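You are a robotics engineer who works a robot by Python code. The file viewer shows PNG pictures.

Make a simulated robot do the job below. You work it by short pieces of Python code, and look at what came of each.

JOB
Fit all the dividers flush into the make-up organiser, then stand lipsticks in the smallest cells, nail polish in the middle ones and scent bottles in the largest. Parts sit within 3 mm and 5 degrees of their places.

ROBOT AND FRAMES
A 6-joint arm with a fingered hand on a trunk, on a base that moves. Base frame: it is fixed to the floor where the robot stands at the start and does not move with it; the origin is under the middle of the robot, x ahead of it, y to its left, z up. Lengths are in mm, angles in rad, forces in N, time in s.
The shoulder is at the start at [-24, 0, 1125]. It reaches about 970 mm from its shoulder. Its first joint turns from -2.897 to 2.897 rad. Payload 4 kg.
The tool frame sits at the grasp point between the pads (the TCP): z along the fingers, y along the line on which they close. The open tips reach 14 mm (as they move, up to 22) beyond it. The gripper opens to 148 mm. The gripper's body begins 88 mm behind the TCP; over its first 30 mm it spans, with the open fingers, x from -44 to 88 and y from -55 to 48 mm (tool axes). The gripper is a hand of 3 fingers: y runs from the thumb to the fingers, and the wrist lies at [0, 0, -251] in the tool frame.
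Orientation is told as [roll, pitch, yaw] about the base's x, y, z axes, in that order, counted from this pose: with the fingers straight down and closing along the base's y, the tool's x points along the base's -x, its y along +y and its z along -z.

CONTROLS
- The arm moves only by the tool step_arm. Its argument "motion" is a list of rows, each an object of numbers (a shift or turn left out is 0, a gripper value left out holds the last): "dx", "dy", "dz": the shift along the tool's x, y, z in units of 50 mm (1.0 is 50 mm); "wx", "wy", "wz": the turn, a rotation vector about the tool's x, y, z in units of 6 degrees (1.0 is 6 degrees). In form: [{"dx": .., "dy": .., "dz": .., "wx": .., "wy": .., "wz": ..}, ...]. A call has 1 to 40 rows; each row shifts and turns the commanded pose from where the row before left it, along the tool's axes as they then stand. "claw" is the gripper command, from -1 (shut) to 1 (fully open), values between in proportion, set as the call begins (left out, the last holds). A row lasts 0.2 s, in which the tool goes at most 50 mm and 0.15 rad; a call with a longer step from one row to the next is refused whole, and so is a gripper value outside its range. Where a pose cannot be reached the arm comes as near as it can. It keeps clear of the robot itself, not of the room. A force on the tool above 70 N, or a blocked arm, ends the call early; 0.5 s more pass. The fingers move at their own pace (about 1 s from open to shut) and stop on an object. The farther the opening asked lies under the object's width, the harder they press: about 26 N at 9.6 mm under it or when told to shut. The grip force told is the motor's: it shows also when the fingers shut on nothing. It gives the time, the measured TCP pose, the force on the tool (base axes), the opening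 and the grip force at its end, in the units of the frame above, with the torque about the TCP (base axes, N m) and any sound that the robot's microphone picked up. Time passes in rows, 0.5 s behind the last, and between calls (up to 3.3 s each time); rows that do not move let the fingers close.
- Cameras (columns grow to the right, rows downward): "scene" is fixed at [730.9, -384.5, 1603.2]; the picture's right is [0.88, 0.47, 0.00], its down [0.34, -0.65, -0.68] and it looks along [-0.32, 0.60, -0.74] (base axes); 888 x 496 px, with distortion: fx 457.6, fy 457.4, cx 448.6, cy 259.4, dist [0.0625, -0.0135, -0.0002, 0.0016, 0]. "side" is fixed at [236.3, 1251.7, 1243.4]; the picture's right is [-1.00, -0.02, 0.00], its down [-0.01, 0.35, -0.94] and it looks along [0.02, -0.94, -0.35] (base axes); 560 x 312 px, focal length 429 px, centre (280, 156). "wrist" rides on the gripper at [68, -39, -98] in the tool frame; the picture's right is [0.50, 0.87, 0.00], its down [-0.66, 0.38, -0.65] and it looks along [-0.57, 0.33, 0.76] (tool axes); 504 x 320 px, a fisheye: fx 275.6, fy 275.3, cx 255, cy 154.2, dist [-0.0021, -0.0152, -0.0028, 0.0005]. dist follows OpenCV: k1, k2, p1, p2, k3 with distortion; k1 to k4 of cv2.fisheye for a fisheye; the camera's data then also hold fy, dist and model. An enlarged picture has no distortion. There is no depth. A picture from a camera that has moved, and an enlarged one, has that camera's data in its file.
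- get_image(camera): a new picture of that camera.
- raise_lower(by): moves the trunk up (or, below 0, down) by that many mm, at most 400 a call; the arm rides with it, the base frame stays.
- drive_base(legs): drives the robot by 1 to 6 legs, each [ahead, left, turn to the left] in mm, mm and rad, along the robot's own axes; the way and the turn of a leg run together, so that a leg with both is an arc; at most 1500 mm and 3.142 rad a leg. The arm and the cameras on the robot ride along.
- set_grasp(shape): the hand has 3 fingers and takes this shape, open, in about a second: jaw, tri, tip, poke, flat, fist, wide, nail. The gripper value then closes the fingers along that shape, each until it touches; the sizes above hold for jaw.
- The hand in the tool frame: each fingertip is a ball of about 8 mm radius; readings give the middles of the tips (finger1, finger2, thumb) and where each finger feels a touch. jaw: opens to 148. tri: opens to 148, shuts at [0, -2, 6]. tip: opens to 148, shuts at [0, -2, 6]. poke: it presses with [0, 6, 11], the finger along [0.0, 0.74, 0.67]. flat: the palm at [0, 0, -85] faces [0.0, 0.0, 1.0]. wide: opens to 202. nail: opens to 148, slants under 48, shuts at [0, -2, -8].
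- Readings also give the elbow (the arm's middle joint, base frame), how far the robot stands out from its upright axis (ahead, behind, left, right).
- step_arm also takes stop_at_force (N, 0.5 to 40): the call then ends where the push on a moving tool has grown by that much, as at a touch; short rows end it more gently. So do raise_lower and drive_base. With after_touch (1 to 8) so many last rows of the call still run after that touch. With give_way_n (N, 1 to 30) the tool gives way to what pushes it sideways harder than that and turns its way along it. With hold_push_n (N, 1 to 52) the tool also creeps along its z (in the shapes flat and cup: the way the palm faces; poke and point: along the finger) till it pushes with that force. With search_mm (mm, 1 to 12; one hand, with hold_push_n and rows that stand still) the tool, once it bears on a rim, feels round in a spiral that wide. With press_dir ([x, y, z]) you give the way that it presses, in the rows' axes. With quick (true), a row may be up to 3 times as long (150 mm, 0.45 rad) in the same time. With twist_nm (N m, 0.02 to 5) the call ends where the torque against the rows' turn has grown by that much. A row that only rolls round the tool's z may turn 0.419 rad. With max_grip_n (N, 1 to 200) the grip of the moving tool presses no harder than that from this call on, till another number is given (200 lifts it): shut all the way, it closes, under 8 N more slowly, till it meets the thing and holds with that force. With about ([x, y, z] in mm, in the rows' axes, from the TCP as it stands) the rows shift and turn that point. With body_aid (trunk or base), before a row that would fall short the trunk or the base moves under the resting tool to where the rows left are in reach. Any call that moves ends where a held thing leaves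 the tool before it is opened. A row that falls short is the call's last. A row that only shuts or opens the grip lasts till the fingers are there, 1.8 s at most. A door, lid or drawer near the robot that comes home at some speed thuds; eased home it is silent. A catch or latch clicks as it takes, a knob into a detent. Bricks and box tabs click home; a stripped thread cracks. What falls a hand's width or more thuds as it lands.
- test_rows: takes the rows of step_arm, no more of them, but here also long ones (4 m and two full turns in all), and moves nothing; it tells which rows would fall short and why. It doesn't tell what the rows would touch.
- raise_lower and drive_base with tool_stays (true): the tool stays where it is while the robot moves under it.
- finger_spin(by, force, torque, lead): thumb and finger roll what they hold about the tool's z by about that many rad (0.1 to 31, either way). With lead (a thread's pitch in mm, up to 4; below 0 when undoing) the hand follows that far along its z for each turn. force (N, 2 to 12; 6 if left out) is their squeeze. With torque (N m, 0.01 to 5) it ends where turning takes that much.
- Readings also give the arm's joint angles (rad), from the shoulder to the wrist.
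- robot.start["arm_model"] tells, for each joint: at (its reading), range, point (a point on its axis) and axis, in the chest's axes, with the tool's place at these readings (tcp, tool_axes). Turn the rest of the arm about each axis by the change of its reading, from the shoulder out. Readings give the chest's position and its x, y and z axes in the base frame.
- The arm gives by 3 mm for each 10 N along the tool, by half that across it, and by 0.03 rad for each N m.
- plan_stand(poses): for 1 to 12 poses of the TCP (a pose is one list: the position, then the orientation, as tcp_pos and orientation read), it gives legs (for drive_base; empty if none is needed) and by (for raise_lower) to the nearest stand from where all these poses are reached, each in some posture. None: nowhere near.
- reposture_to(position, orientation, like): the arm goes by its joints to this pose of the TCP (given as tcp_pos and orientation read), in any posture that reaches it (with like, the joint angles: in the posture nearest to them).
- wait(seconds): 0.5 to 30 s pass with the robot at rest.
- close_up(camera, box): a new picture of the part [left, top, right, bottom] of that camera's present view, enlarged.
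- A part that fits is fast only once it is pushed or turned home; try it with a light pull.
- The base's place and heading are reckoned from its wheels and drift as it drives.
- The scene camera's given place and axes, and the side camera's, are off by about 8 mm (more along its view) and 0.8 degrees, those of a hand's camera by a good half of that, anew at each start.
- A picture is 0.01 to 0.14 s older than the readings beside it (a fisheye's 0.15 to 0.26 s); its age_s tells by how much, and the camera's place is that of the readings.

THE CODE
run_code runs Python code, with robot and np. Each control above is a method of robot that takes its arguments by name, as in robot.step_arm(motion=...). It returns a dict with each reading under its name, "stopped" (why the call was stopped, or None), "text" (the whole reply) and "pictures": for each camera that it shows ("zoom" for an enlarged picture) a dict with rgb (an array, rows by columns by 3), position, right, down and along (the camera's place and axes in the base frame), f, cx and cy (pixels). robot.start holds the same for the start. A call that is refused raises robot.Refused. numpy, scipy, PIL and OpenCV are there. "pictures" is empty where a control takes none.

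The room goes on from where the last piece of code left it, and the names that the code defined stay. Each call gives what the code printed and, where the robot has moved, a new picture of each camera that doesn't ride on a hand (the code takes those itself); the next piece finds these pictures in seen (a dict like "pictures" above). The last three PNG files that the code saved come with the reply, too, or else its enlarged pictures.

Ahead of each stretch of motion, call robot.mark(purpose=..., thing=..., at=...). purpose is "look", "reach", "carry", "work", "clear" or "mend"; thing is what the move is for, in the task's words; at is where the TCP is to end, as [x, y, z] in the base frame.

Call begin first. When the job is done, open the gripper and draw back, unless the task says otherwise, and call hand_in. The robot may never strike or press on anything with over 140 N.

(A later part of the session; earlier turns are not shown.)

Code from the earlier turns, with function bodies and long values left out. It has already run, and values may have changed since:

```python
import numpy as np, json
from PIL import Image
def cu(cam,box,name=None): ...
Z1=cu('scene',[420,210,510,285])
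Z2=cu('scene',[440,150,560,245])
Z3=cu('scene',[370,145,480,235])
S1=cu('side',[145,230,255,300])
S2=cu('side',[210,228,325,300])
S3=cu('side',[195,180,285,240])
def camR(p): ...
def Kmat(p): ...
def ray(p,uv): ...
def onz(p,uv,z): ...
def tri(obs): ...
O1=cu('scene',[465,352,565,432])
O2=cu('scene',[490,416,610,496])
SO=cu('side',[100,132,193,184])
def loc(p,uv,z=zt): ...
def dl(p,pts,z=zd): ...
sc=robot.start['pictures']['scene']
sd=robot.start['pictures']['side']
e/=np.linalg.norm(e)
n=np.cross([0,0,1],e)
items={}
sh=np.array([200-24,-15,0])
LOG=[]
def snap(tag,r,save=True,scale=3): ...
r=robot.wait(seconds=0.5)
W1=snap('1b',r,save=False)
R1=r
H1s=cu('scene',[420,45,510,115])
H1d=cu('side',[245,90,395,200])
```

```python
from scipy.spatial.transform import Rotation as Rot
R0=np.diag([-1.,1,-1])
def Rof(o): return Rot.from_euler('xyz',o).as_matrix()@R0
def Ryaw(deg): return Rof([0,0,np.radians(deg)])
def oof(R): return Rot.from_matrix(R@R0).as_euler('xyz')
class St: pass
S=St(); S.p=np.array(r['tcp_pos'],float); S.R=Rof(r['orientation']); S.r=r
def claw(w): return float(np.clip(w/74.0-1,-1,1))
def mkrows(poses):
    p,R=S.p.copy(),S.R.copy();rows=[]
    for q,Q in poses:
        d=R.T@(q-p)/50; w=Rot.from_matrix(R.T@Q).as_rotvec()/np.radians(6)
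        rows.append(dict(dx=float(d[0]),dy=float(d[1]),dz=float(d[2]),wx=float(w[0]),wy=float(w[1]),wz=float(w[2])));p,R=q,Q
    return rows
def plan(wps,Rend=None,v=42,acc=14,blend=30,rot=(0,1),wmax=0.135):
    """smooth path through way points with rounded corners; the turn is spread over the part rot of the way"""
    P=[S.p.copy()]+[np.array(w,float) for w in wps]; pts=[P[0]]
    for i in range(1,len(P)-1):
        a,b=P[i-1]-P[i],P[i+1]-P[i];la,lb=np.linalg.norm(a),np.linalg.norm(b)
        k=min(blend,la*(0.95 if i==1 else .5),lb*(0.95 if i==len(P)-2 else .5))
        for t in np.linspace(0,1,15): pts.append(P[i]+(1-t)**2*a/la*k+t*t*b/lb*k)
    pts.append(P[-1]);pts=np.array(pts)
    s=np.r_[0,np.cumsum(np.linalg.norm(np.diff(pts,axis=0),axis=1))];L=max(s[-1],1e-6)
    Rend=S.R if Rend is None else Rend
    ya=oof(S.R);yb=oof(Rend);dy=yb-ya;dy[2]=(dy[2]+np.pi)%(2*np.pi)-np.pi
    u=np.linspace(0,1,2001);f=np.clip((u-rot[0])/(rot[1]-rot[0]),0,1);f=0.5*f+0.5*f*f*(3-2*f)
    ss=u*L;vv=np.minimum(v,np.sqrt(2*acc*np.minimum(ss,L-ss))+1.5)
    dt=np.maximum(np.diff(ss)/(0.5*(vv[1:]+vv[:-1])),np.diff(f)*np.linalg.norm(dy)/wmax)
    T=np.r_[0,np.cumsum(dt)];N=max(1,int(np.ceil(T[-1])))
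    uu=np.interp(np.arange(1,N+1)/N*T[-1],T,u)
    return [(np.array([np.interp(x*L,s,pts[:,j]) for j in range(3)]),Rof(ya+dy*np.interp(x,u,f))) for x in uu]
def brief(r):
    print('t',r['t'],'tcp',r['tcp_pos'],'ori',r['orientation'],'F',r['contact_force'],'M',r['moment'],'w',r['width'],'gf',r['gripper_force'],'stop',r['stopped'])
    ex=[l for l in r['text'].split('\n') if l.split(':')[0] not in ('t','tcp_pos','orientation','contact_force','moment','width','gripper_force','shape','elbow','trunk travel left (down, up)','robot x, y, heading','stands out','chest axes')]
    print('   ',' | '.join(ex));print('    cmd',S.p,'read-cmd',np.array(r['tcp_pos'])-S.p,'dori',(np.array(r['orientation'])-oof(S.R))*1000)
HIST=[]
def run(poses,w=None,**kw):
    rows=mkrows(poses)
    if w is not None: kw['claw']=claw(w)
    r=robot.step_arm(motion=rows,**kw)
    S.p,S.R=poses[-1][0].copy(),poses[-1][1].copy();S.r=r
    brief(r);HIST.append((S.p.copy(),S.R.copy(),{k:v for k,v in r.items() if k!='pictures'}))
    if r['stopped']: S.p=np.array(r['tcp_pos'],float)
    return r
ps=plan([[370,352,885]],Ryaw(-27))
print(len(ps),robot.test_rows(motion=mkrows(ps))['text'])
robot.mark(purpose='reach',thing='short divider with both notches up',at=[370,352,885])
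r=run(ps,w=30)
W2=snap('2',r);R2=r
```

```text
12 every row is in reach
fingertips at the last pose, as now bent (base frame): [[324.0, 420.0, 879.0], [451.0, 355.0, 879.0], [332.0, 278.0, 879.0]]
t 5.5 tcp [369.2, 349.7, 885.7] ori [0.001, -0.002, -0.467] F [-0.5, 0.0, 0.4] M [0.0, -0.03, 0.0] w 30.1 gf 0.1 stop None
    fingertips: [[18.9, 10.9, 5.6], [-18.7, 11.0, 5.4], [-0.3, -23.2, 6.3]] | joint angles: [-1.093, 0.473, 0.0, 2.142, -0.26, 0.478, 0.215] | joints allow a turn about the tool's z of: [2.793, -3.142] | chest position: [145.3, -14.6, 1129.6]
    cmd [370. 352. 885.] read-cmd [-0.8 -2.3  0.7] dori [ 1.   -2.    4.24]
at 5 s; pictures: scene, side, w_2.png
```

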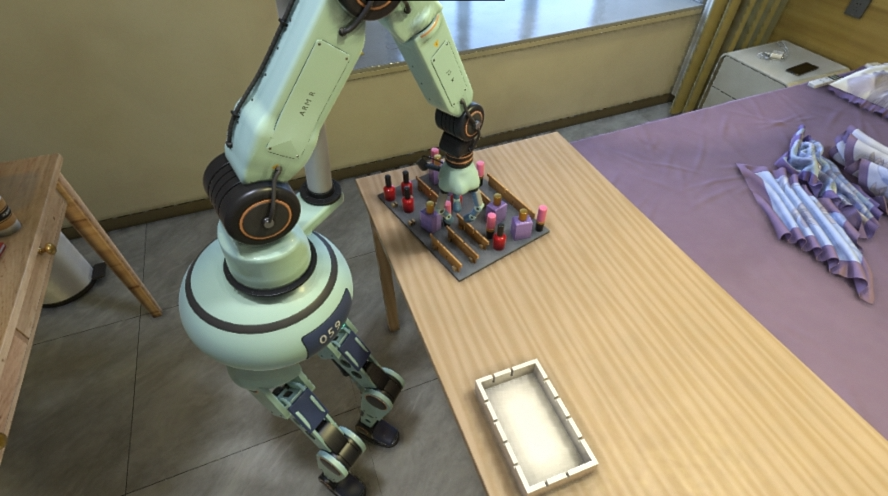

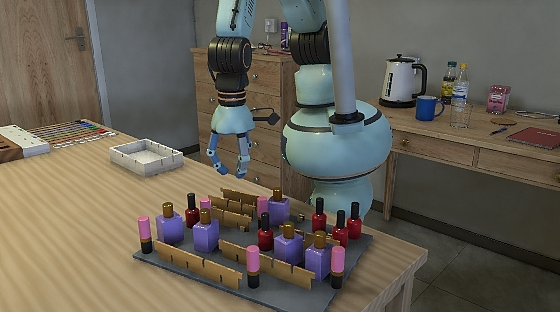

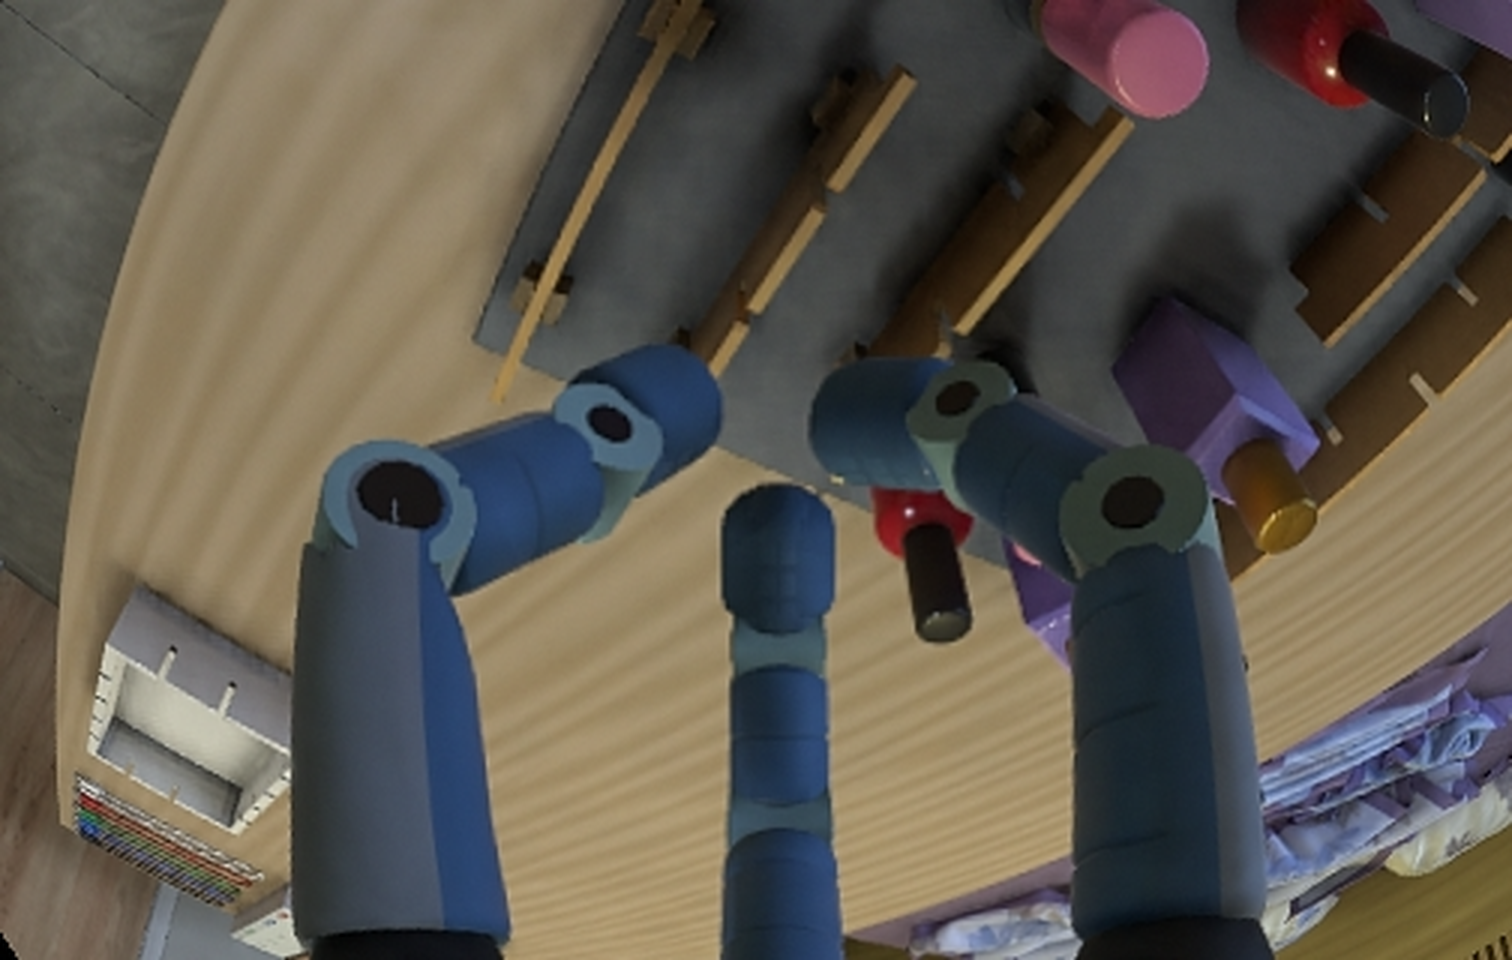

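```python
W2z=cu('wrist',[150,0,400,160]);print({a:b for a,b in W2z.items() if a!='rgb'},W2z['rgb'].shape)
print(W2['position'],camR(W2))
H2s=cu('scene',[410,175,520,258]);H2d=cu('side',[185,125,290,215])
```

```text
{'position': array([291. , 345.3, 982.2]), 'right': array([-0.05,  1.  ,  0.  ]), 'down': array([0.75, 0.04, 0.66]), 'along': array([ 0.66,  0.04, -0.75]), 'f': 448.2, 'cx': 203.8, 'cy': 406.2, 'age_s': 0.214} (504, 504, 3)
[291.  345.3 982.2] [[-0.05  1.    0.  ]
 [ 0.75  0.04  0.66]
 [ 0.66  0.04 -0.75]]
at 5 s; pictures: 033_zoom.png, 034_zoom.png, 035_zoom.png
```

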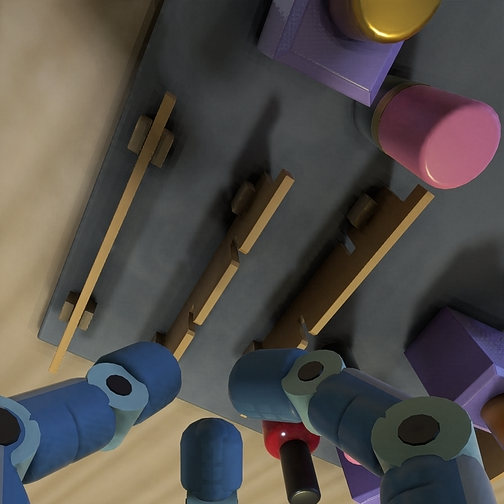

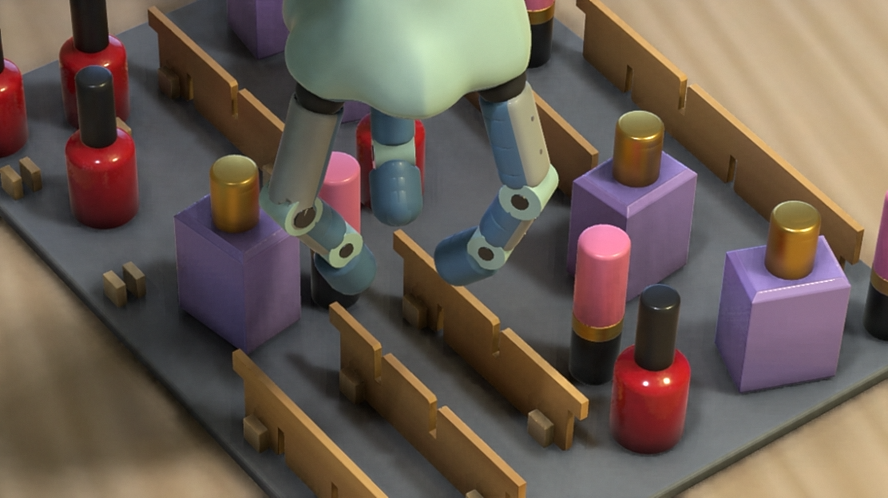

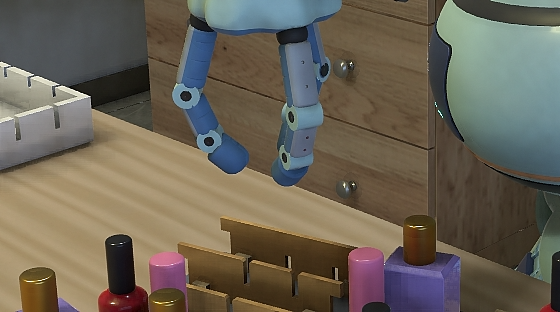

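```python
from scipy.optimize import least_squares
from scipy import ndimage as ndi
def camname(p):
    if np.linalg.norm(p['position']-sc['position'])<1: return 'scene'
    if np.linalg.norm(p['position']-sd['position'])<1: return 'side'
    return 'wrist'
def orth(M):
    U,_,V=np.linalg.svd(M);return U@V
CAL=dict(scene=np.zeros(6),side=np.zeros(6),wrist=np.zeros(6))
def pose(p,cal=None,extra=None):
    cal=cal or CAL;c=cal[p.setdefault('cam',camname(p))]
    if 'Rg' not in p: p['Rg']=orth(camR(p))
    R=Rot.from_rotvec(c[3:]/1000).as_matrix()@p['Rg'];o=p['position']+p['Rg'].T@c[:3]
    if extra is None: extra=p.get('extra')
    if extra is not None: o=o+extra[:3];R=R@Rot.from_rotvec(extra[3:]/1000).as_matrix().T
    return o,R
def projc(p,Xc):
    m=p.get('model');f=p['f'];fy=p.get('fy',f)
    if m=='fisheye':
        rr=np.hypot(Xc[:,0],Xc[:,1]);th=np.arctan2(rr,Xc[:,2]);k=p['dist']
        td=th*(1+k[0]*th**2+k[1]*th**4+k[2]*th**6+k[3]*th**8);x=Xc[:,0]/rr*td;y=Xc[:,1]/rr*td
    else:
        x=Xc[:,0]/Xc[:,2];y=Xc[:,1]/Xc[:,2]
        if m=='radial':
            k=p['dist'];r2=x*x+y*y;g=1+k[0]*r2+k[1]*r2*r2
            x,y=x*g+2*k[2]*x*y+k[3]*(r2+2*x*x),y*g+k[2]*(r2+2*y*y)+2*k[3]*x*y
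    return np.c_[f*x+p['cx'],fy*y+p['cy']]
def proj(p,X,cal=None,extra=None):
    o,R=pose(p,cal,extra);return projc(p,(np.atleast_2d(X)-o)@R.T)
def cp(p):
    o,R=pose(p);q=dict(p);q.update(position=o,right=R[0],down=R[1],along=R[2]);return q
def tips(r): return np.array(r['tcp_pos'])+np.array(r['fingertips'])@Rof(r['orientation']).T
def w3(u,v): return ((u+.5)/3-.5,(v+.5)/3-.5)
OBS={ # name: [(picture,uv)]
 'S1a':[(Z1,(215,156)),(W2z,(170,94)),(H2s,(239,351))],
 'S1b':[(Z1,(419,365)),(W2z,(53,373)),(S3,(180,40))],
 'S2a':[(Z1,(322,103)),(W2z,(288,174)),(H2s,(336,303))],
 'S2b':[(Z1,(530,305)),(S3,(116,78)),(H2d,(180,243)),(W1,w3(19,267))],
 'S3a':[(Z1,(392,24)),(W2z,(428,191)),(S3,(341,198)),(H2s,(398,231))],
 'S3b':[(Z1,(599,211)),(W1,w3(79,300))],
 'LAa':[(Z2,(380,121)),(S1,(468,195)),(W1,w3(548,291))],
 'LAb':[(Z2,(625,329)),(S1,(78,46))],
 'LBa':[(Z2,(179,65)),(S2,(485,197)),(W1,w3(663,39))],
 'LBb':[(S2,(70,50)),(W2,w3(1326,346))],
 'L3':[(Z2,(341,66)),(S1,(517,78)),(W1,w3(497,295))],
 'L4':[(Z2,(165,275)),(S3,(397,93)),(W2z,(458,142)),(W1,w3(102,125))],
 'L1':[(Z1,(620,29)),(S3,(97,99)),(W1,w3(106,349))],
 'N1':[(Z1,(682,93)),(S3,(24,72)),(W1,w3(76,385)),(W2,w3(943,624))],
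 'N2':[(Z3,(617,220)),(S3,(412,174)),(W1,w3(235,154)),(W2,w3(1444,105))],
 'B2':[(Z2,(432,238)),(S3,(97,153)),(W2,w3(1287,526))],
 'B4':[(Z3,(580,123)),(S3,(533,224)),(W1,w3(366,93))],
 'oA':[(O1,(197,177)),(SO,(498,125)),(W2,w3(106,642))],
 'oB':[(O1,(581,41)),(SO,(264,193))],
 'oC':[(O2,(743,292)),(SO,(54,95)),(W2,w3(236,834))],
 'oD':[(O2,(303,482)),(SO,(279,40)),(W2,w3(88,752))]}
TIP=[(0,2,H1s,(292,410)),(0,1,H1s,(622,307)),(0,0,H1s,(281,226)),(0,1,H1d,(124,266)),(0,0,H1d,(431,266)),(0,2,H1d,(265,181)),
 (0,2,W1,w3(308,250)),(0,0,W1,w3(1238,245)),(0,1,W1,w3(775,720)),(1,2,W2z,(152,372)),(1,0,W2z,(258,382)),(1,1,W2z,(211,445)),
 (1,2,H2s,(349,270)),(1,1,H2s,(460,260)),(1,0,H2s,(396,199)),(1,1,H2d,(231,158)),(1,0,H2d,(288,170))]
RS=[R1,R2]; WI={id(W1):0,id(W2):1,id(W2z):1}
names=list(OBS);X0=np.array([tri(OBS[k])[0] for k in names])
def unpack(x): return dict(scene=x[:6],side=x[6:12],wrist=x[12:18]),x[18:30].reshape(2,6),x[30:36].reshape(2,3),x[36:].reshape(-1,3)
def res(x,show=False):
    cal,ex,dt,X=unpack(x);o=[]
    for k,P_ in zip(names,X):
        for p,uv in OBS[k]:
            d=(proj(p,P_,cal,ex[WI[id(p)]] if id(p) in WI else None)[0]-uv)/(0.5 if p.get('model')=='fisheye' else 1.2);o+=list(d)
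            if show and np.abs(d).max()>2: print(k,p['cam'],d)
    for i,j,p,uv in TIP:
        d=(proj(p,tips(RS[i])[j]+dt[i],cal,ex[WI[id(p)]] if id(p) in WI else None)[0]-uv)/2.5;o+=list(d)
        if show: print('tip',i,j,p['cam'],d*2.5)
    o+=list(cal['scene']/[8,8,14,12,12,12])+list(cal['side']/[8,8,14,12,12,12])+list(cal['wrist']/[4,4,6,7,7,7])+list((ex/[1,1,1,2,2,2]).ravel())+list((dt/1.2).ravel())
    zz=[X[names.index(k),2] for k in names[:10]];o+=list((np.array(zz)-np.mean(zz))/0.3)
    zz=[X[names.index(k),2] for k in names[-4:]];o+=list((np.array(zz)-np.mean(zz))/0.2)
    return np.array(o)
s=least_squares(res,np.r_[np.zeros(36),X0.ravel()],loss='soft_l1');res(s.x,True)
cal,ex,dt,X=unpack(s.x);print(cal,ex,dt,s.cost)
PT=dict(zip(names,X))
for k in names: print(k,PT[k])
CAL.update(cal)
```

```text
S1b wrist [-2.26 -2.9 ]
LAa wrist [-1.13  2.21]
tip 0 2 scene [ 1.07 -0.83]
tip 0 1 scene [-3.57  0.01]
tip 0 0 scene [1.34 0.36]
tip 0 1 side [ 1.27 -0.53]
tip 0 0 side [-2.62  1.7 ]
tip 0 2 side [ 0.7  -1.37]
tip 0 2 wrist [3.9  0.61]
tip 0 0 wrist [-1.67  0.67]
tip 0 1 wrist [ 0.91 -2.35]
tip 1 2 wrist [-12.73  -0.8 ]
tip 1 0 wrist [13.34 -9.22]
tip 1 1 wrist [-2.84  5.14]
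tip 1 2 scene [ 8.4  -1.79]
tip 1 1 scene [-4.7  -2.62]
tip 1 0 scene [2.61 8.29]
tip 1 1 side [4.94 0.27]
tip 1 0 side [-3.64 -1.05]
{'scene': array([ 6.47, -0.2 , -0.88, -8.14,  6.2 , -7.21]), 'side': array([-2.56,  4.06,  8.18, -8.03,  8.38,  1.67]), 'wrist': array([-0.64, -5.58, -8.92, -1.75,  2.21, -5.23])} [[ 0.81  0.05 -0.87 -0.67 -1.01 -3.09]
 [-1.47  0.19  0.8   1.24  0.7   1.74]] [[-0.33 -1.44  0.95]
 [ 0.49  0.62 -0.71]] 55.91391508865969
S1a [299.37 334.46 803.31]
S1b [416.77 274.41 803.27]
S2a [321.83 378.76 803.43]
S2b [439.03 318.68 803.3 ]
S3a [324.86 432.58 803.48]
S3b [441.38 373.94 803.38]
LAa [322.42 630.88 803.23]
LAb [504.13 527.85 803.4 ]
LBa [199.29 627.01 803.34]
LBb [380.61 521.83 803.53]
L3 [305.06 613.41 844.24]
L4 [302.19 416.77 844.08]
L1 [423.58 427.   844.57]
N1 [458.68 403.69 845.32]
N2 [291.88 491.17 845.65]
B2 [410.56 492.05 852.93]
B4 [244.92 542.48 853.35]
oA [574.38  19.52 804.06]
oB [661.68 118.25 804.02]
oC [819.42 -21.3  804.07]
oD [ 732.57 -120.02  804.09]
at 5 s; pictures: none, as the robot has not moved
```

```python
from PIL import ImageDraw
def sphere_sil(p,C,rad,n=48):
    o,R=pose(p);d=C-o;D=np.linalg.norm(d);d/=D;a=np.cross(d,[0.3,0.5,0.8]);a/=np.linalg.norm(a);b=np.cross(d,a)
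    t=np.linspace(0,2*np.pi,n);rr=rad*np.sqrt(1-(rad/D)**2)
    return C-d*rad*rad/D+rr*(np.outer(np.cos(t),a)+np.outer(np.sin(t),b))
def draw(p,polys,box=None,scale=2,gain=1.0,col=(0,255,0)):
    im=Image.fromarray(np.clip(p['rgb']*float(gain),0,255).astype(np.uint8));box=box or (0,0,im.width,im.height)
    im=im.crop(box).resize((int((box[2]-box[0])*scale),int((box[3]-box[1])*scale)),Image.BICUBIC);d=ImageDraw.Draw(im)
    for P_ in polys:
        uv=(proj(p,P_)+.5-box[:2])*scale
        if len(uv)==1: d.ellipse([uv[0,0]-2,uv[0,1]-2,uv[0,0]+2,uv[0,1]+2],outline=col)
        else: d.line([tuple(q) for q in uv],fill=col,width=1)
    return im
def sheet(ims,name,cols=2):
    w=max(i.width for i in ims);h=max(i.height for i in ims);rows=(len(ims)+cols-1)//cols
    o=Image.new('RGB',(w*cols,h*rows))
    for k,i in enumerate(ims): o.paste(i,(k%cols*w,k//cols*h))
    o.save(name)
for p,i in ((W1,0),(W2,1),(W2z,1)): p['extra']=ex[i]
def tp(p,i): return [sphere_sil(p,c+dt[i],8) for c in tips(RS[i])]
sheet([draw(H1s,tp(H1s,0),(240,170,690,450),1.6),draw(H1d,tp(H1d,0),(80,120,480,310),1.8,1.3),draw(H2s,tp(H2s,1),(260,140,560,320),2.4),draw(H2d,tp(H2d,1),(160,80,340,200),3.7,1.3),draw(W2z,tp(W2z,1),(60,320,360,504),2.4,1.4),draw(W1,tp(W1,0),(50,40,460,290),1.75,1.5)],'ov.png')
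print(H1d['f'],H1s['f'])
```

```text
1215.7 3335.1
at 5 s; pictures: ov.png
```

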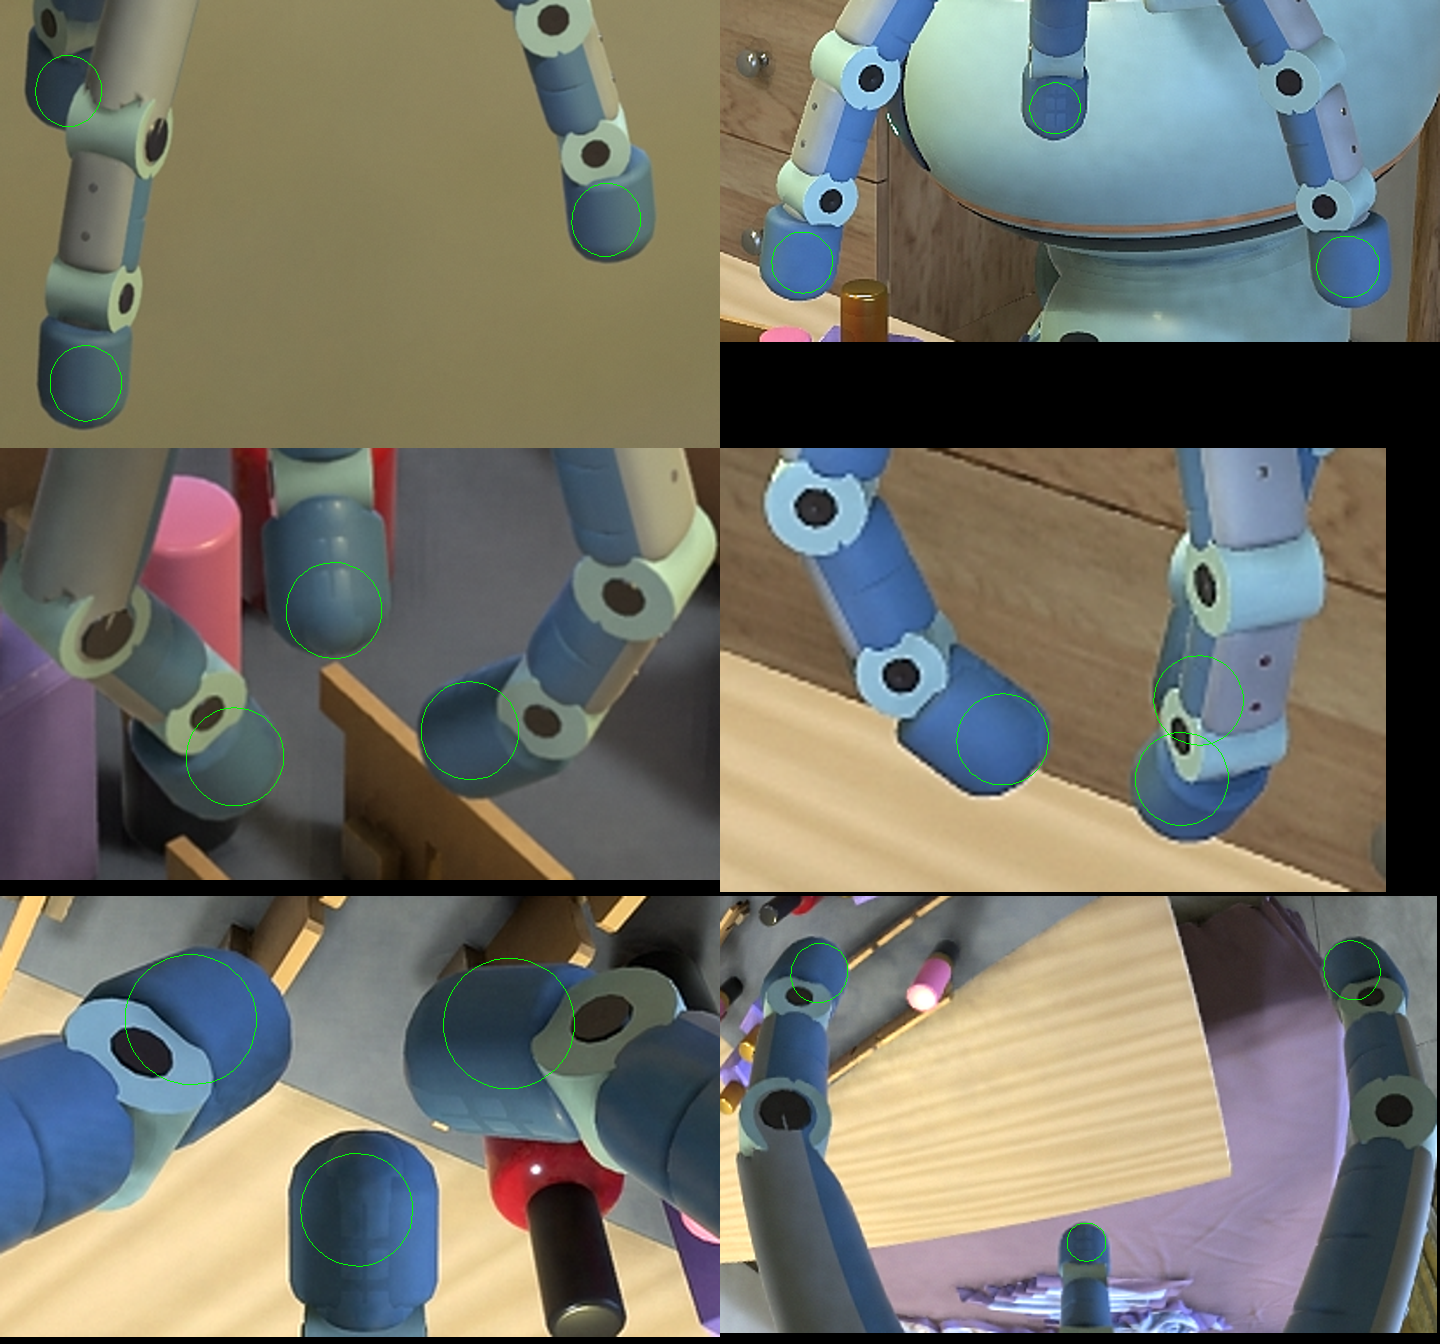

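```python
def gray(p):
    if 'g' not in p: p['g']=p['rgb'].astype(float)@[.3,.55,.15]
    return p['g']
def dot(p,uv,rad):
    g=gray(p);u,v=uv;H,W_=g.shape
    for it in range(2):
        x0,x1,y0,y1=max(0,int(u-rad)),min(W_,int(u+rad)+2),max(0,int(v-rad)),min(H,int(v+rad)+2)
        a=ndi.zoom(g[y0:y1,x0:x1],4,order=1,grid_mode=True,mode='nearest');yy,xx=np.mgrid[:a.shape[0],:a.shape[1]];xx=(xx+.5)/4-.5+x0;yy=(yy+.5)/4-.5+y0
        d=np.hypot(xx-u,yy-v);lo=np.median(a[d<max(1.5,rad*.2)]);hi=np.percentile(a[d<rad],80)
        lab,_=ndi.label(a<lo+0.4*(hi-lo));l=np.bincount(lab[(d<rad*.25)&(lab>0)]).argmax();m=ndi.binary_fill_holes(lab==l)
        uu,vv=xx[m].mean(),yy[m].mean()
    return (uu,vv) if np.hypot(uu-u,vv-v)<2.5 else (u,v)
AZ=np.radians([30,150,-90])
# pose, finger, joint(0 mid,1 distal), neighbour that the dot faces, picture, uv, radius
DOTS=[(0,2,0,1,H1s,(338,256),16),(0,2,1,1,H1s,(319,356),13),(0,1,0,2,H1s,(585,182),16),(0,1,1,2,H1s,(612,266),14),(0,0,0,2,H1s,(283,112),14),(0,0,1,2,H1s,(270,185),12),
(0,1,0,0,H1d,(164,163),12),(0,1,1,0,H1d,(141,232),11),(0,0,0,1,H1d,(396,165),12),(0,0,1,1,H1d,(415,235),11),
(0,2,0,0,W1,w3(262,487),19),(0,2,1,0,W1,w3(286,291),10),(0,0,0,2,W1,w3(1306,487),15),(0,0,1,2,W1,w3(1266,291),10),
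(1,2,0,1,H2s,(304,217),14),(1,2,1,1,H2s,(346,249),11),(1,1,0,2,H2s,(520,202),14),(1,1,1,2,H2s,(486,253),12),
(1,1,0,0,H2d,(186,96),9),(1,1,1,0,H2d,(208,141),8),(1,0,0,1,H2d,(291,116),8),(1,0,1,1,H2d,(285,158),7),(1,2,0,0,H2d,(325,69),7),
(1,2,0,0,W2,w3(400,494),18),(1,2,1,0,W2,w3(610,424),10),(1,0,0,2,W2,w3(1132,502),14),(1,0,1,2,W2,w3(957,398),10)]
DOTS=[(i,k,j,nb,p,dot(p,uv,rad)) for i,k,j,nb,p,uv,rad in DOTS]
def dotpos(J,h,k,nb):
    er=np.array([np.cos(AZ[k]),np.sin(AZ[k]),0]);et=np.array([-er[1],er[0],0]);sg=np.sign(np.sin(AZ[nb]-AZ[k]))
    return er*J[0]+np.array([0,0,J[1]])+et*sg*h
def unpack2(x): return dict(scene=x[:6],side=x[6:12],wrist=x[12:18]),x[18:30].reshape(2,6),x[30:42].reshape(2,6),x[42:66].reshape(2,3,2,2),x[66:70],x[70:].reshape(-1,3)
def res2(x,show=False):
    cal,ex,dt,J,h,X=unpack2(x);o=[]
    for k,P_ in zip(names,X):
        for p,uv in OBS[k]:
            o+=list((proj(p,P_,cal,ex[WI[id(p)]] if id(p) in WI else None)[0]-uv)/(0.6 if p.get('model')=='fisheye' else 1.2))
    for i,k,j,nb,p,uv in DOTS:
        Rt=Rot.from_rotvec(dt[i,3:]/1000).as_matrix()@Rof(RS[i]['orientation'])
        Q=np.array(RS[i]['tcp_pos'])+dt[i,:3]+Rt@dotpos(J[i,k,j],h[j],k,nb)
        d=proj(p,Q,cal,ex[WI[id(p)]] if id(p) in WI else None)[0]-uv;o+=list(d/0.7)
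        if show: print(i,k,j,p['cam'],d,end='; ')
    for i in range(2):
        for k in range(3):
            t=np.array(RS[i]['fingertips'][k]);t=np.array([np.hypot(*t[:2]),t[2]])
            o+=[(np.linalg.norm(J[i,k,0]-J[i,k,1])-h[2])/.1,(np.linalg.norm(t-J[i,k,1])-h[3])/.6]
        o+=list(((J[i]-J[i].mean(0))/1.0).ravel())
    o+=list(cal['scene']/[8,8,14,12,12,12])+list(cal['side']/[8,8,14,12,12,12])+list(cal['wrist']/[4,4,6,7,7,7])+list((ex/[1,1,1,2,2,2]).ravel())+list((dt/[1,1,1,3,3,3]).ravel())
    zz=[X[names.index(k),2] for k in names[:10]];o+=list((np.array(zz)-np.mean(zz))/0.3)
    zz=[X[names.index(k),2] for k in names[-4:]];o+=list((np.array(zz)-np.mean(zz))/0.2)
    return np.array(o)
J0=np.array([[[[68,-40],[78,-10]]]*3,[[[52,-30],[37,-5]]]*3],float)
s=least_squares(res2,np.r_[np.zeros(42),J0.ravel(),10,10,30,17,X0.ravel()],loss='soft_l1');res2(s.x,True)
cal,ex,dt,J,h,X=unpack2(s.x);print('\n',cal,'\n',ex,'\n',dt,'\n',J.reshape(6,4),h,s.cost)
print(X[[0,2,3,6,17,19]])
```

```text
0 2 0 scene [-0.7  -0.56]; 0 2 1 scene [-0.1   1.03]; 0 1 0 scene [0.05 0.1 ]; 0 1 1 scene [ 0.04 -0.05]; 0 0 0 scene [-0.09 -0.05]; 0 0 1 scene [ 0.73 -0.  ]; 0 1 0 side [-0.05  0.04]; 0 1 1 side [-0.05  0.  ]; 0 0 0 side [-0.02 -0.16]; 0 0 1 side [ 0.05 -0.16]; 0 2 0 wrist [0.13 0.25]; 0 2 1 wrist [0.16 0.23]; 0 0 0 wrist [-0.23 -0.74]; 0 0 1 wrist [0.24 0.15]; 1 2 0 scene [0.28 0.1 ]; 1 2 1 scene [ 2.27 -0.26]; 1 1 0 scene [-0.11  0.05]; 1 1 1 scene [-0.09 -0.1 ]; 1 1 0 side [0.1  0.17]; 1 1 1 side [ 0.41 -0.01]; 1 0 0 side [-0.29 -0.39]; 1 0 1 side [-1.95 -3.5 ]; 1 2 0 side [-0.04  1.64]; 1 2 0 wrist [-0.41  0.52]; 1 2 1 wrist [-2.83 -2.2 ]; 1 0 0 wrist [ 0.18 -0.37]; 1 0 1 wrist [ 0.58 -0.45]; 
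 {'scene': array([ 9.59, -2.67, -7.65, -7.98,  8.23, -5.56]), 'side': array([-1.83, -1.83,  1.95, -6.61,  9.56,  4.15]), 'wrist': array([ -0.75,  -3.75, -12.33,   1.25,   0.82,  -3.23])} 
 [[ 0.36  0.43 -0.95 -2.24 -0.92 -1.72]
 [-1.01 -0.27  0.94  4.3  -0.02  1.29]] 
 [[-0.15 -0.44  0.72 -0.53  0.79  1.57]
 [ 0.45  0.24 -0.87 -0.78 -0.28 -1.67]] 
 [[ 66.95 -51.5   78.49 -19.49]
 [ 66.4  -51.11  77.78 -19.06]
 [ 66.43 -51.01  79.03 -19.46]
 [ 49.67 -45.4   34.19 -15.12]
 [ 52.1  -45.45  38.79 -14.14]
 [ 51.82 -44.9   31.64 -17.53]] [ 8.99  8.12 34.01 25.38] 61.98438353022061
[[299.78 334.45 807.23]
 [322.24 378.92 807.35]
 [440.12 318.92 807.25]
 [322.52 631.52 807.19]
 [576.51  19.44 807.43]
 [822.65 -20.85 807.41]]
at 5 s; pictures: none, as the robot has not moved
```

```python
r=robot.wait(seconds=1.0);brief(r);R3=r
W3=snap('3',r,save=False);print(W3['position'])
W3z=cu('wrist',[190,85,330,225]);H3s=cu('scene',[435,185,495,230]);H3d=cu('side',[200,130,260,190])
```

```text
t 6.5 tcp [369.2, 350.0, 885.8] ori [-0.001, -0.002, -0.467] F [-0.4, -1.2, 0.1] M [-0.01, -0.01, 0.01] w 30.6 gf 0.0 stop None
    mean force: [0.05, -0.1, -0.12] | fingertips: [[20.5, 12.5, 4.9], [-19.8, 12.3, 4.6], [-0.3, -23.2, 6.3]] | joint angles: [-1.093, 0.473, 0.0, 2.142, -0.262, 0.48, 0.216] | chest position: [146.2, -14.9, 1129.3]
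    cmd [370. 352. 885.] read-cmd [-0.8 -2.   0.8] dori [-1.   -2.    4.24]
[290.9 345.6 982.2]
at 6 s; pictures: scene, side, 038_zoom.png, 039_zoom.png, 040_zoom.png
```

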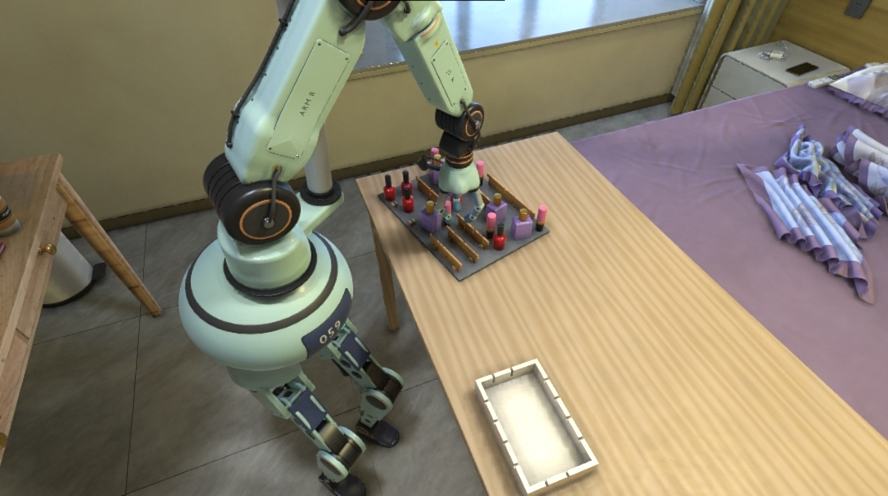

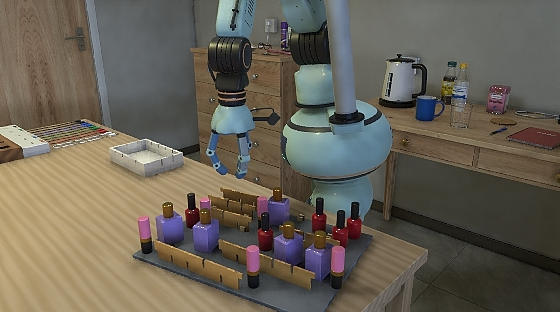

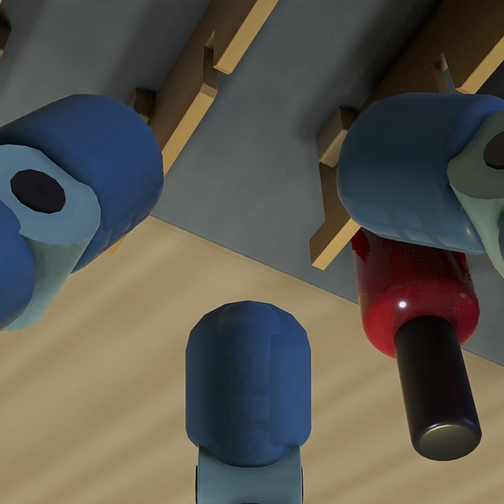

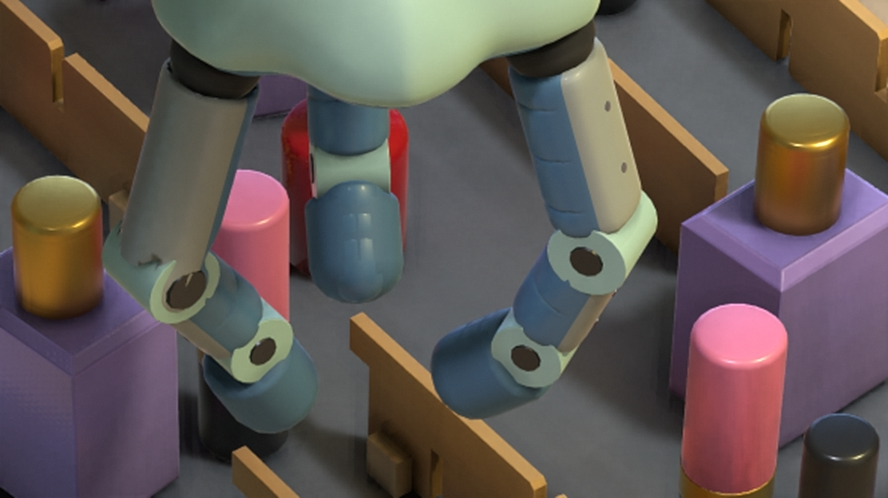

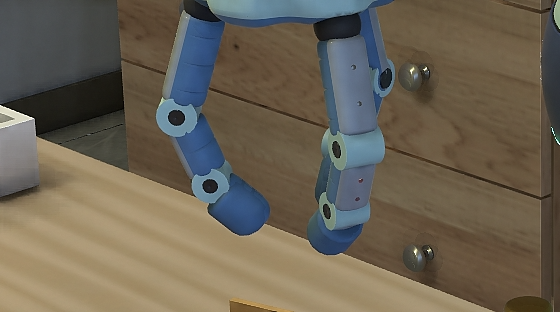

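```python
Image.fromarray(W3['rgb']).resize((1512,960),Image.LANCZOS).save('w3.png')
print(W3z['f'],W3z['cx'],W3z['cy'],H3s['f'],H3d['f'])
```

```text
944.3 233.0 248.9 5072.2 2228.8
at 6 s; pictures: w3.png
```

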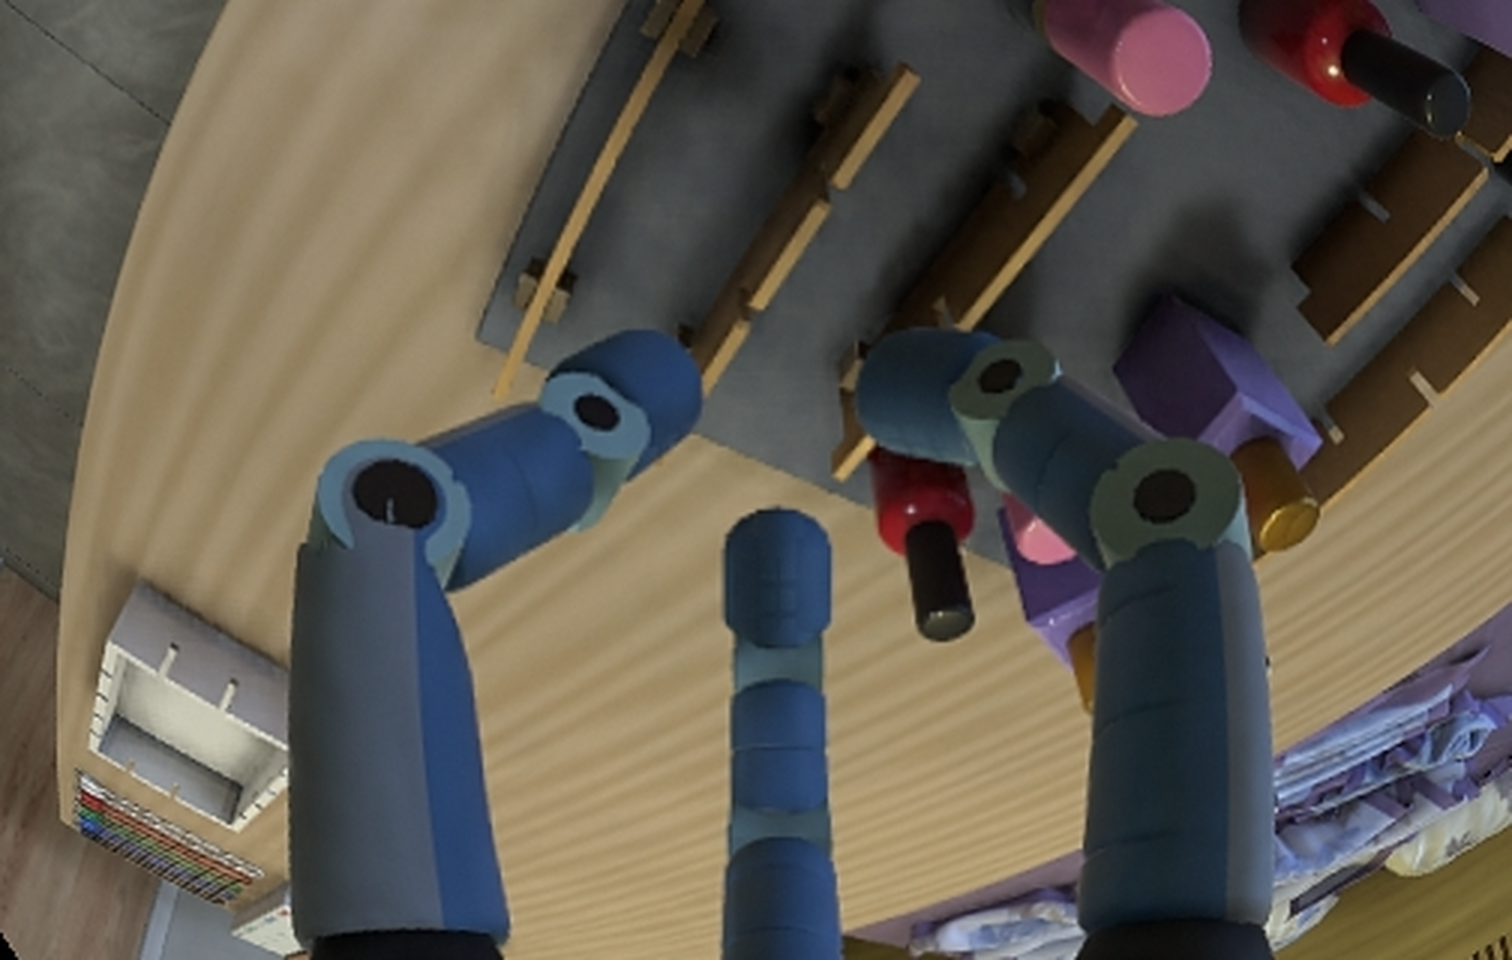

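```python
DOTS=[d for d in DOTS if d[0]==0]+[(i,k,j,nb,p,dot(p,uv,rad)) for i,k,j,nb,p,uv,rad in [
(1,2,0,1,H3s,(187,290),27),(1,2,1,1,H3s,(262,351),20),(1,1,0,2,H3s,(586,262),26),(1,1,1,2,H3s,(525,357),22),
(1,1,0,0,H3d,(176,117),14),(1,1,1,0,H3d,(209,186),13),(1,0,0,1,H3d,(337,148),12),(1,0,1,1,H3d,(328,211),11),(1,2,0,0,H3d,(386,77),11),
(1,2,0,0,W3,w3(395,494),18),(1,2,1,0,W3,w3(596,412),10),(1,0,0,2,W3,w3(1165,495),14),(1,0,1,2,W3,w3(999,376),10),(1,2,1,0,W3z,(38,191),36)]]
for k in OBS: OBS[k]=[(p,uv) for p,uv in OBS[k] if p is not W2 and p is not W2z]
for k,uv in dict(S1b=(499,396),S2a=(911,67),S3a=(1129,115),S3b=(841,477),LBb=(1329,343),L4=(1163,62),N1=(944,623),N2=(1445,103),B2=(1290,526),oA=(108,640),oC=(238,832),oD=(89,751)).items(): OBS[k].append((W3,w3(*uv)))
OBS['S3b'].append((W3z,(317,267)));OBS['N1'].append((W3z,(447,440)))
RS=[R1,R3];WI={id(W1):0,id(W3):1,id(W3z):1}
s=least_squares(res2,s.x,loss='soft_l1');res2(s.x,True)
cal,ex,dt,J,h,X=unpack2(s.x);print('\n',cal,'\n',ex,'\n',dt,'\n',J.reshape(6,4),h,s.cost)
PT=dict(zip(names,X));CAL.update(cal)
for k in names: print(k,PT[k],[np.round(proj(p,PT[k],cal,ex[WI[id(p)]] if id(p) in WI else None)[0]-uv,1).tolist() for p,uv in OBS[k]])
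C_=np.linalg.inv(s.jac.T@s.jac);sdv=np.sqrt(np.diag(C_));print(sdv[:18],sdv[70:79])
```

```text
0 2 0 scene [-0.51 -0.62]; 0 2 1 scene [0.07 0.8 ]; 0 1 0 scene [0.12 0.2 ]; 0 1 1 scene [ 0.06 -0.09]; 0 0 0 scene [-0.28 -0.02]; 0 0 1 scene [ 0.46 -0.11]; 0 1 0 side [0.02 0.01]; 0 1 1 side [ 0.   -0.04]; 0 0 0 side [-0.11 -0.1 ]; 0 0 1 side [-0.06 -0.13]; 0 2 0 wrist [0.12 0.2 ]; 0 2 1 wrist [0.1  0.06]; 0 0 0 wrist [-0.19 -0.71]; 0 0 1 wrist [0.25 0.25]; 1 2 0 scene [-0.3  -0.03]; 1 2 1 scene [1.87 0.04]; 1 1 0 scene [-0.13  0.06]; 1 1 1 scene [ 0.13 -0.29]; 1 1 0 side [-0.15  0.17]; 1 1 1 side [0.13 0.02]; 1 0 0 side [-0.15 -0.07]; 1 0 1 side [ 0.23 -0.26]; 1 2 0 side [0.1  0.17]; 1 2 0 wrist [-0.02  0.97]; 1 2 1 wrist [0.43 0.39]; 1 0 0 wrist [-0.08 -0.33]; 1 0 1 wrist [0.08 0.22]; 1 2 1 wrist [-0.28 -0.5 ]; 
 {'scene': array([ 8.02,  0.47, -4.25, -6.93,  7.01, -5.69]), 'side': array([-1.96,  3.64,  4.45, -6.05,  9.3 ,  3.73]), 'wrist': array([-1.09, -7.69, -7.59,  0.69,  1.31, -3.47])} 
 [[ 0.05  0.48 -0.94 -1.47 -1.36 -1.12]
 [-0.57 -0.49  0.83  2.92  0.43  0.77]] 
 [[-0.2  -0.4   0.21 -0.84  0.59  0.94]
 [ 0.61  0.38 -0.11 -0.54  0.53 -1.96]] 
 [[ 66.86 -45.85  78.39 -13.88]
 [ 66.46 -45.53  77.85 -13.51]
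 [ 66.6  -45.49  79.2  -13.98]
 [ 52.19 -38.88  39.58  -7.33]
 [ 52.16 -38.67  39.47  -7.15]
 [ 52.93 -38.63  33.21 -11.01]] [ 9.13  8.27 33.97 19.95] 45.38983713898914
S1a [300.01 334.24 801.02] [[1.0, -0.0], [-1.3, 0.0]]
S1b [417.29 274.55 800.75] [[0.7, -1.4], [0.6, -0.3], [-0.7, 0.2]]
S2a [321.94 378.76 801.03] [[-0.5, 0.4], [-2.9, 0.4], [0.6, 1.5]]
S2b [439.99 318.87 800.93] [[0.2, -0.5], [0.0, -0.1], [-0.7, -0.3], [-0.6, -0.8]]
S3a [325.09 432.63 801.11] [[-0.0, -0.1], [0.1, 0.8], [-1.1, 0.5], [0.1, 0.5]]
S3b [442.87 374.33 801.2 ] [[1.7, 0.1], [-0.0, -0.1], [-0.5, 0.2], [0.3, -2.1]]
LAa [322.6  631.41 800.91] [[-0.4, -0.8], [0.3, 0.2], [-0.6, 1.3]]
LAb [505.14 528.88 801.06] [[0.2, 0.2], [0.2, 0.2]]
LBa [198.84 627.14 801.03] [[-0.8, -0.8], [-0.1, 0.8], [-0.6, 0.1]]
LBb [380.66 522.37 801.15] [[-0.2, 0.5], [-0.2, -0.2]]
L3 [305.01 613.9  842.18] [[-0.7, -0.1], [-1.0, -0.3], [0.4, -0.3]]
L4 [302.9  416.98 842.17] [[0.3, -0.1], [-0.8, -0.2], [0.0, -0.5], [0.0, -0.1]]
L1 [424.38 427.49 842.48] [[0.5, 0.3], [1.1, -0.1], [0.0, 0.3]]
N1 [459.69 404.32 843.38] [[0.4, 0.7], [1.1, -0.2], [-0.1, 0.3], [1.2, 0.8], [-0.3, -0.5]]
N2 [291.88 491.06 843.4 ] [[-0.4, 0.9], [-0.8, 0.2], [-0.2, -0.3], [0.7, -0.0]]
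B2 [411.25 492.66 850.95] [[-0.3, -0.1], [0.4, 0.6], [-0.1, 0.5]]
B4 [244.79 542.78 851.46] [[0.1, 0.7], [0.4, -0.6], [0.4, 0.3]]
oA [576.2   19.21 800.84] [[-0.4, 0.1], [-0.2, 0.3], [0.2, 0.1]]
oB [663.81 118.63 800.81] [[-0.1, -0.1], [-0.2, -0.2]]
oC [822.7  -21.31 800.81] [[-0.2, 0.1], [0.0, -0.3], [0.5, 0.3]]
oD [ 735.49 -120.79  800.83] [[-0.2, -0.0], [-0.5, -0.3], [0.2, -0.5]]
[3.02 2.62 4.16 1.74 2.48 1.96 1.75 2.46 3.04 1.56 2.06 2.03 1.11 1.9  2.11 2.88 2.79 2.78] [1.17 1.11 2.52 1.19 1.3  2.52 1.1  1.01 2.51]
at 6 s; pictures: none, as the robot has not moved
```

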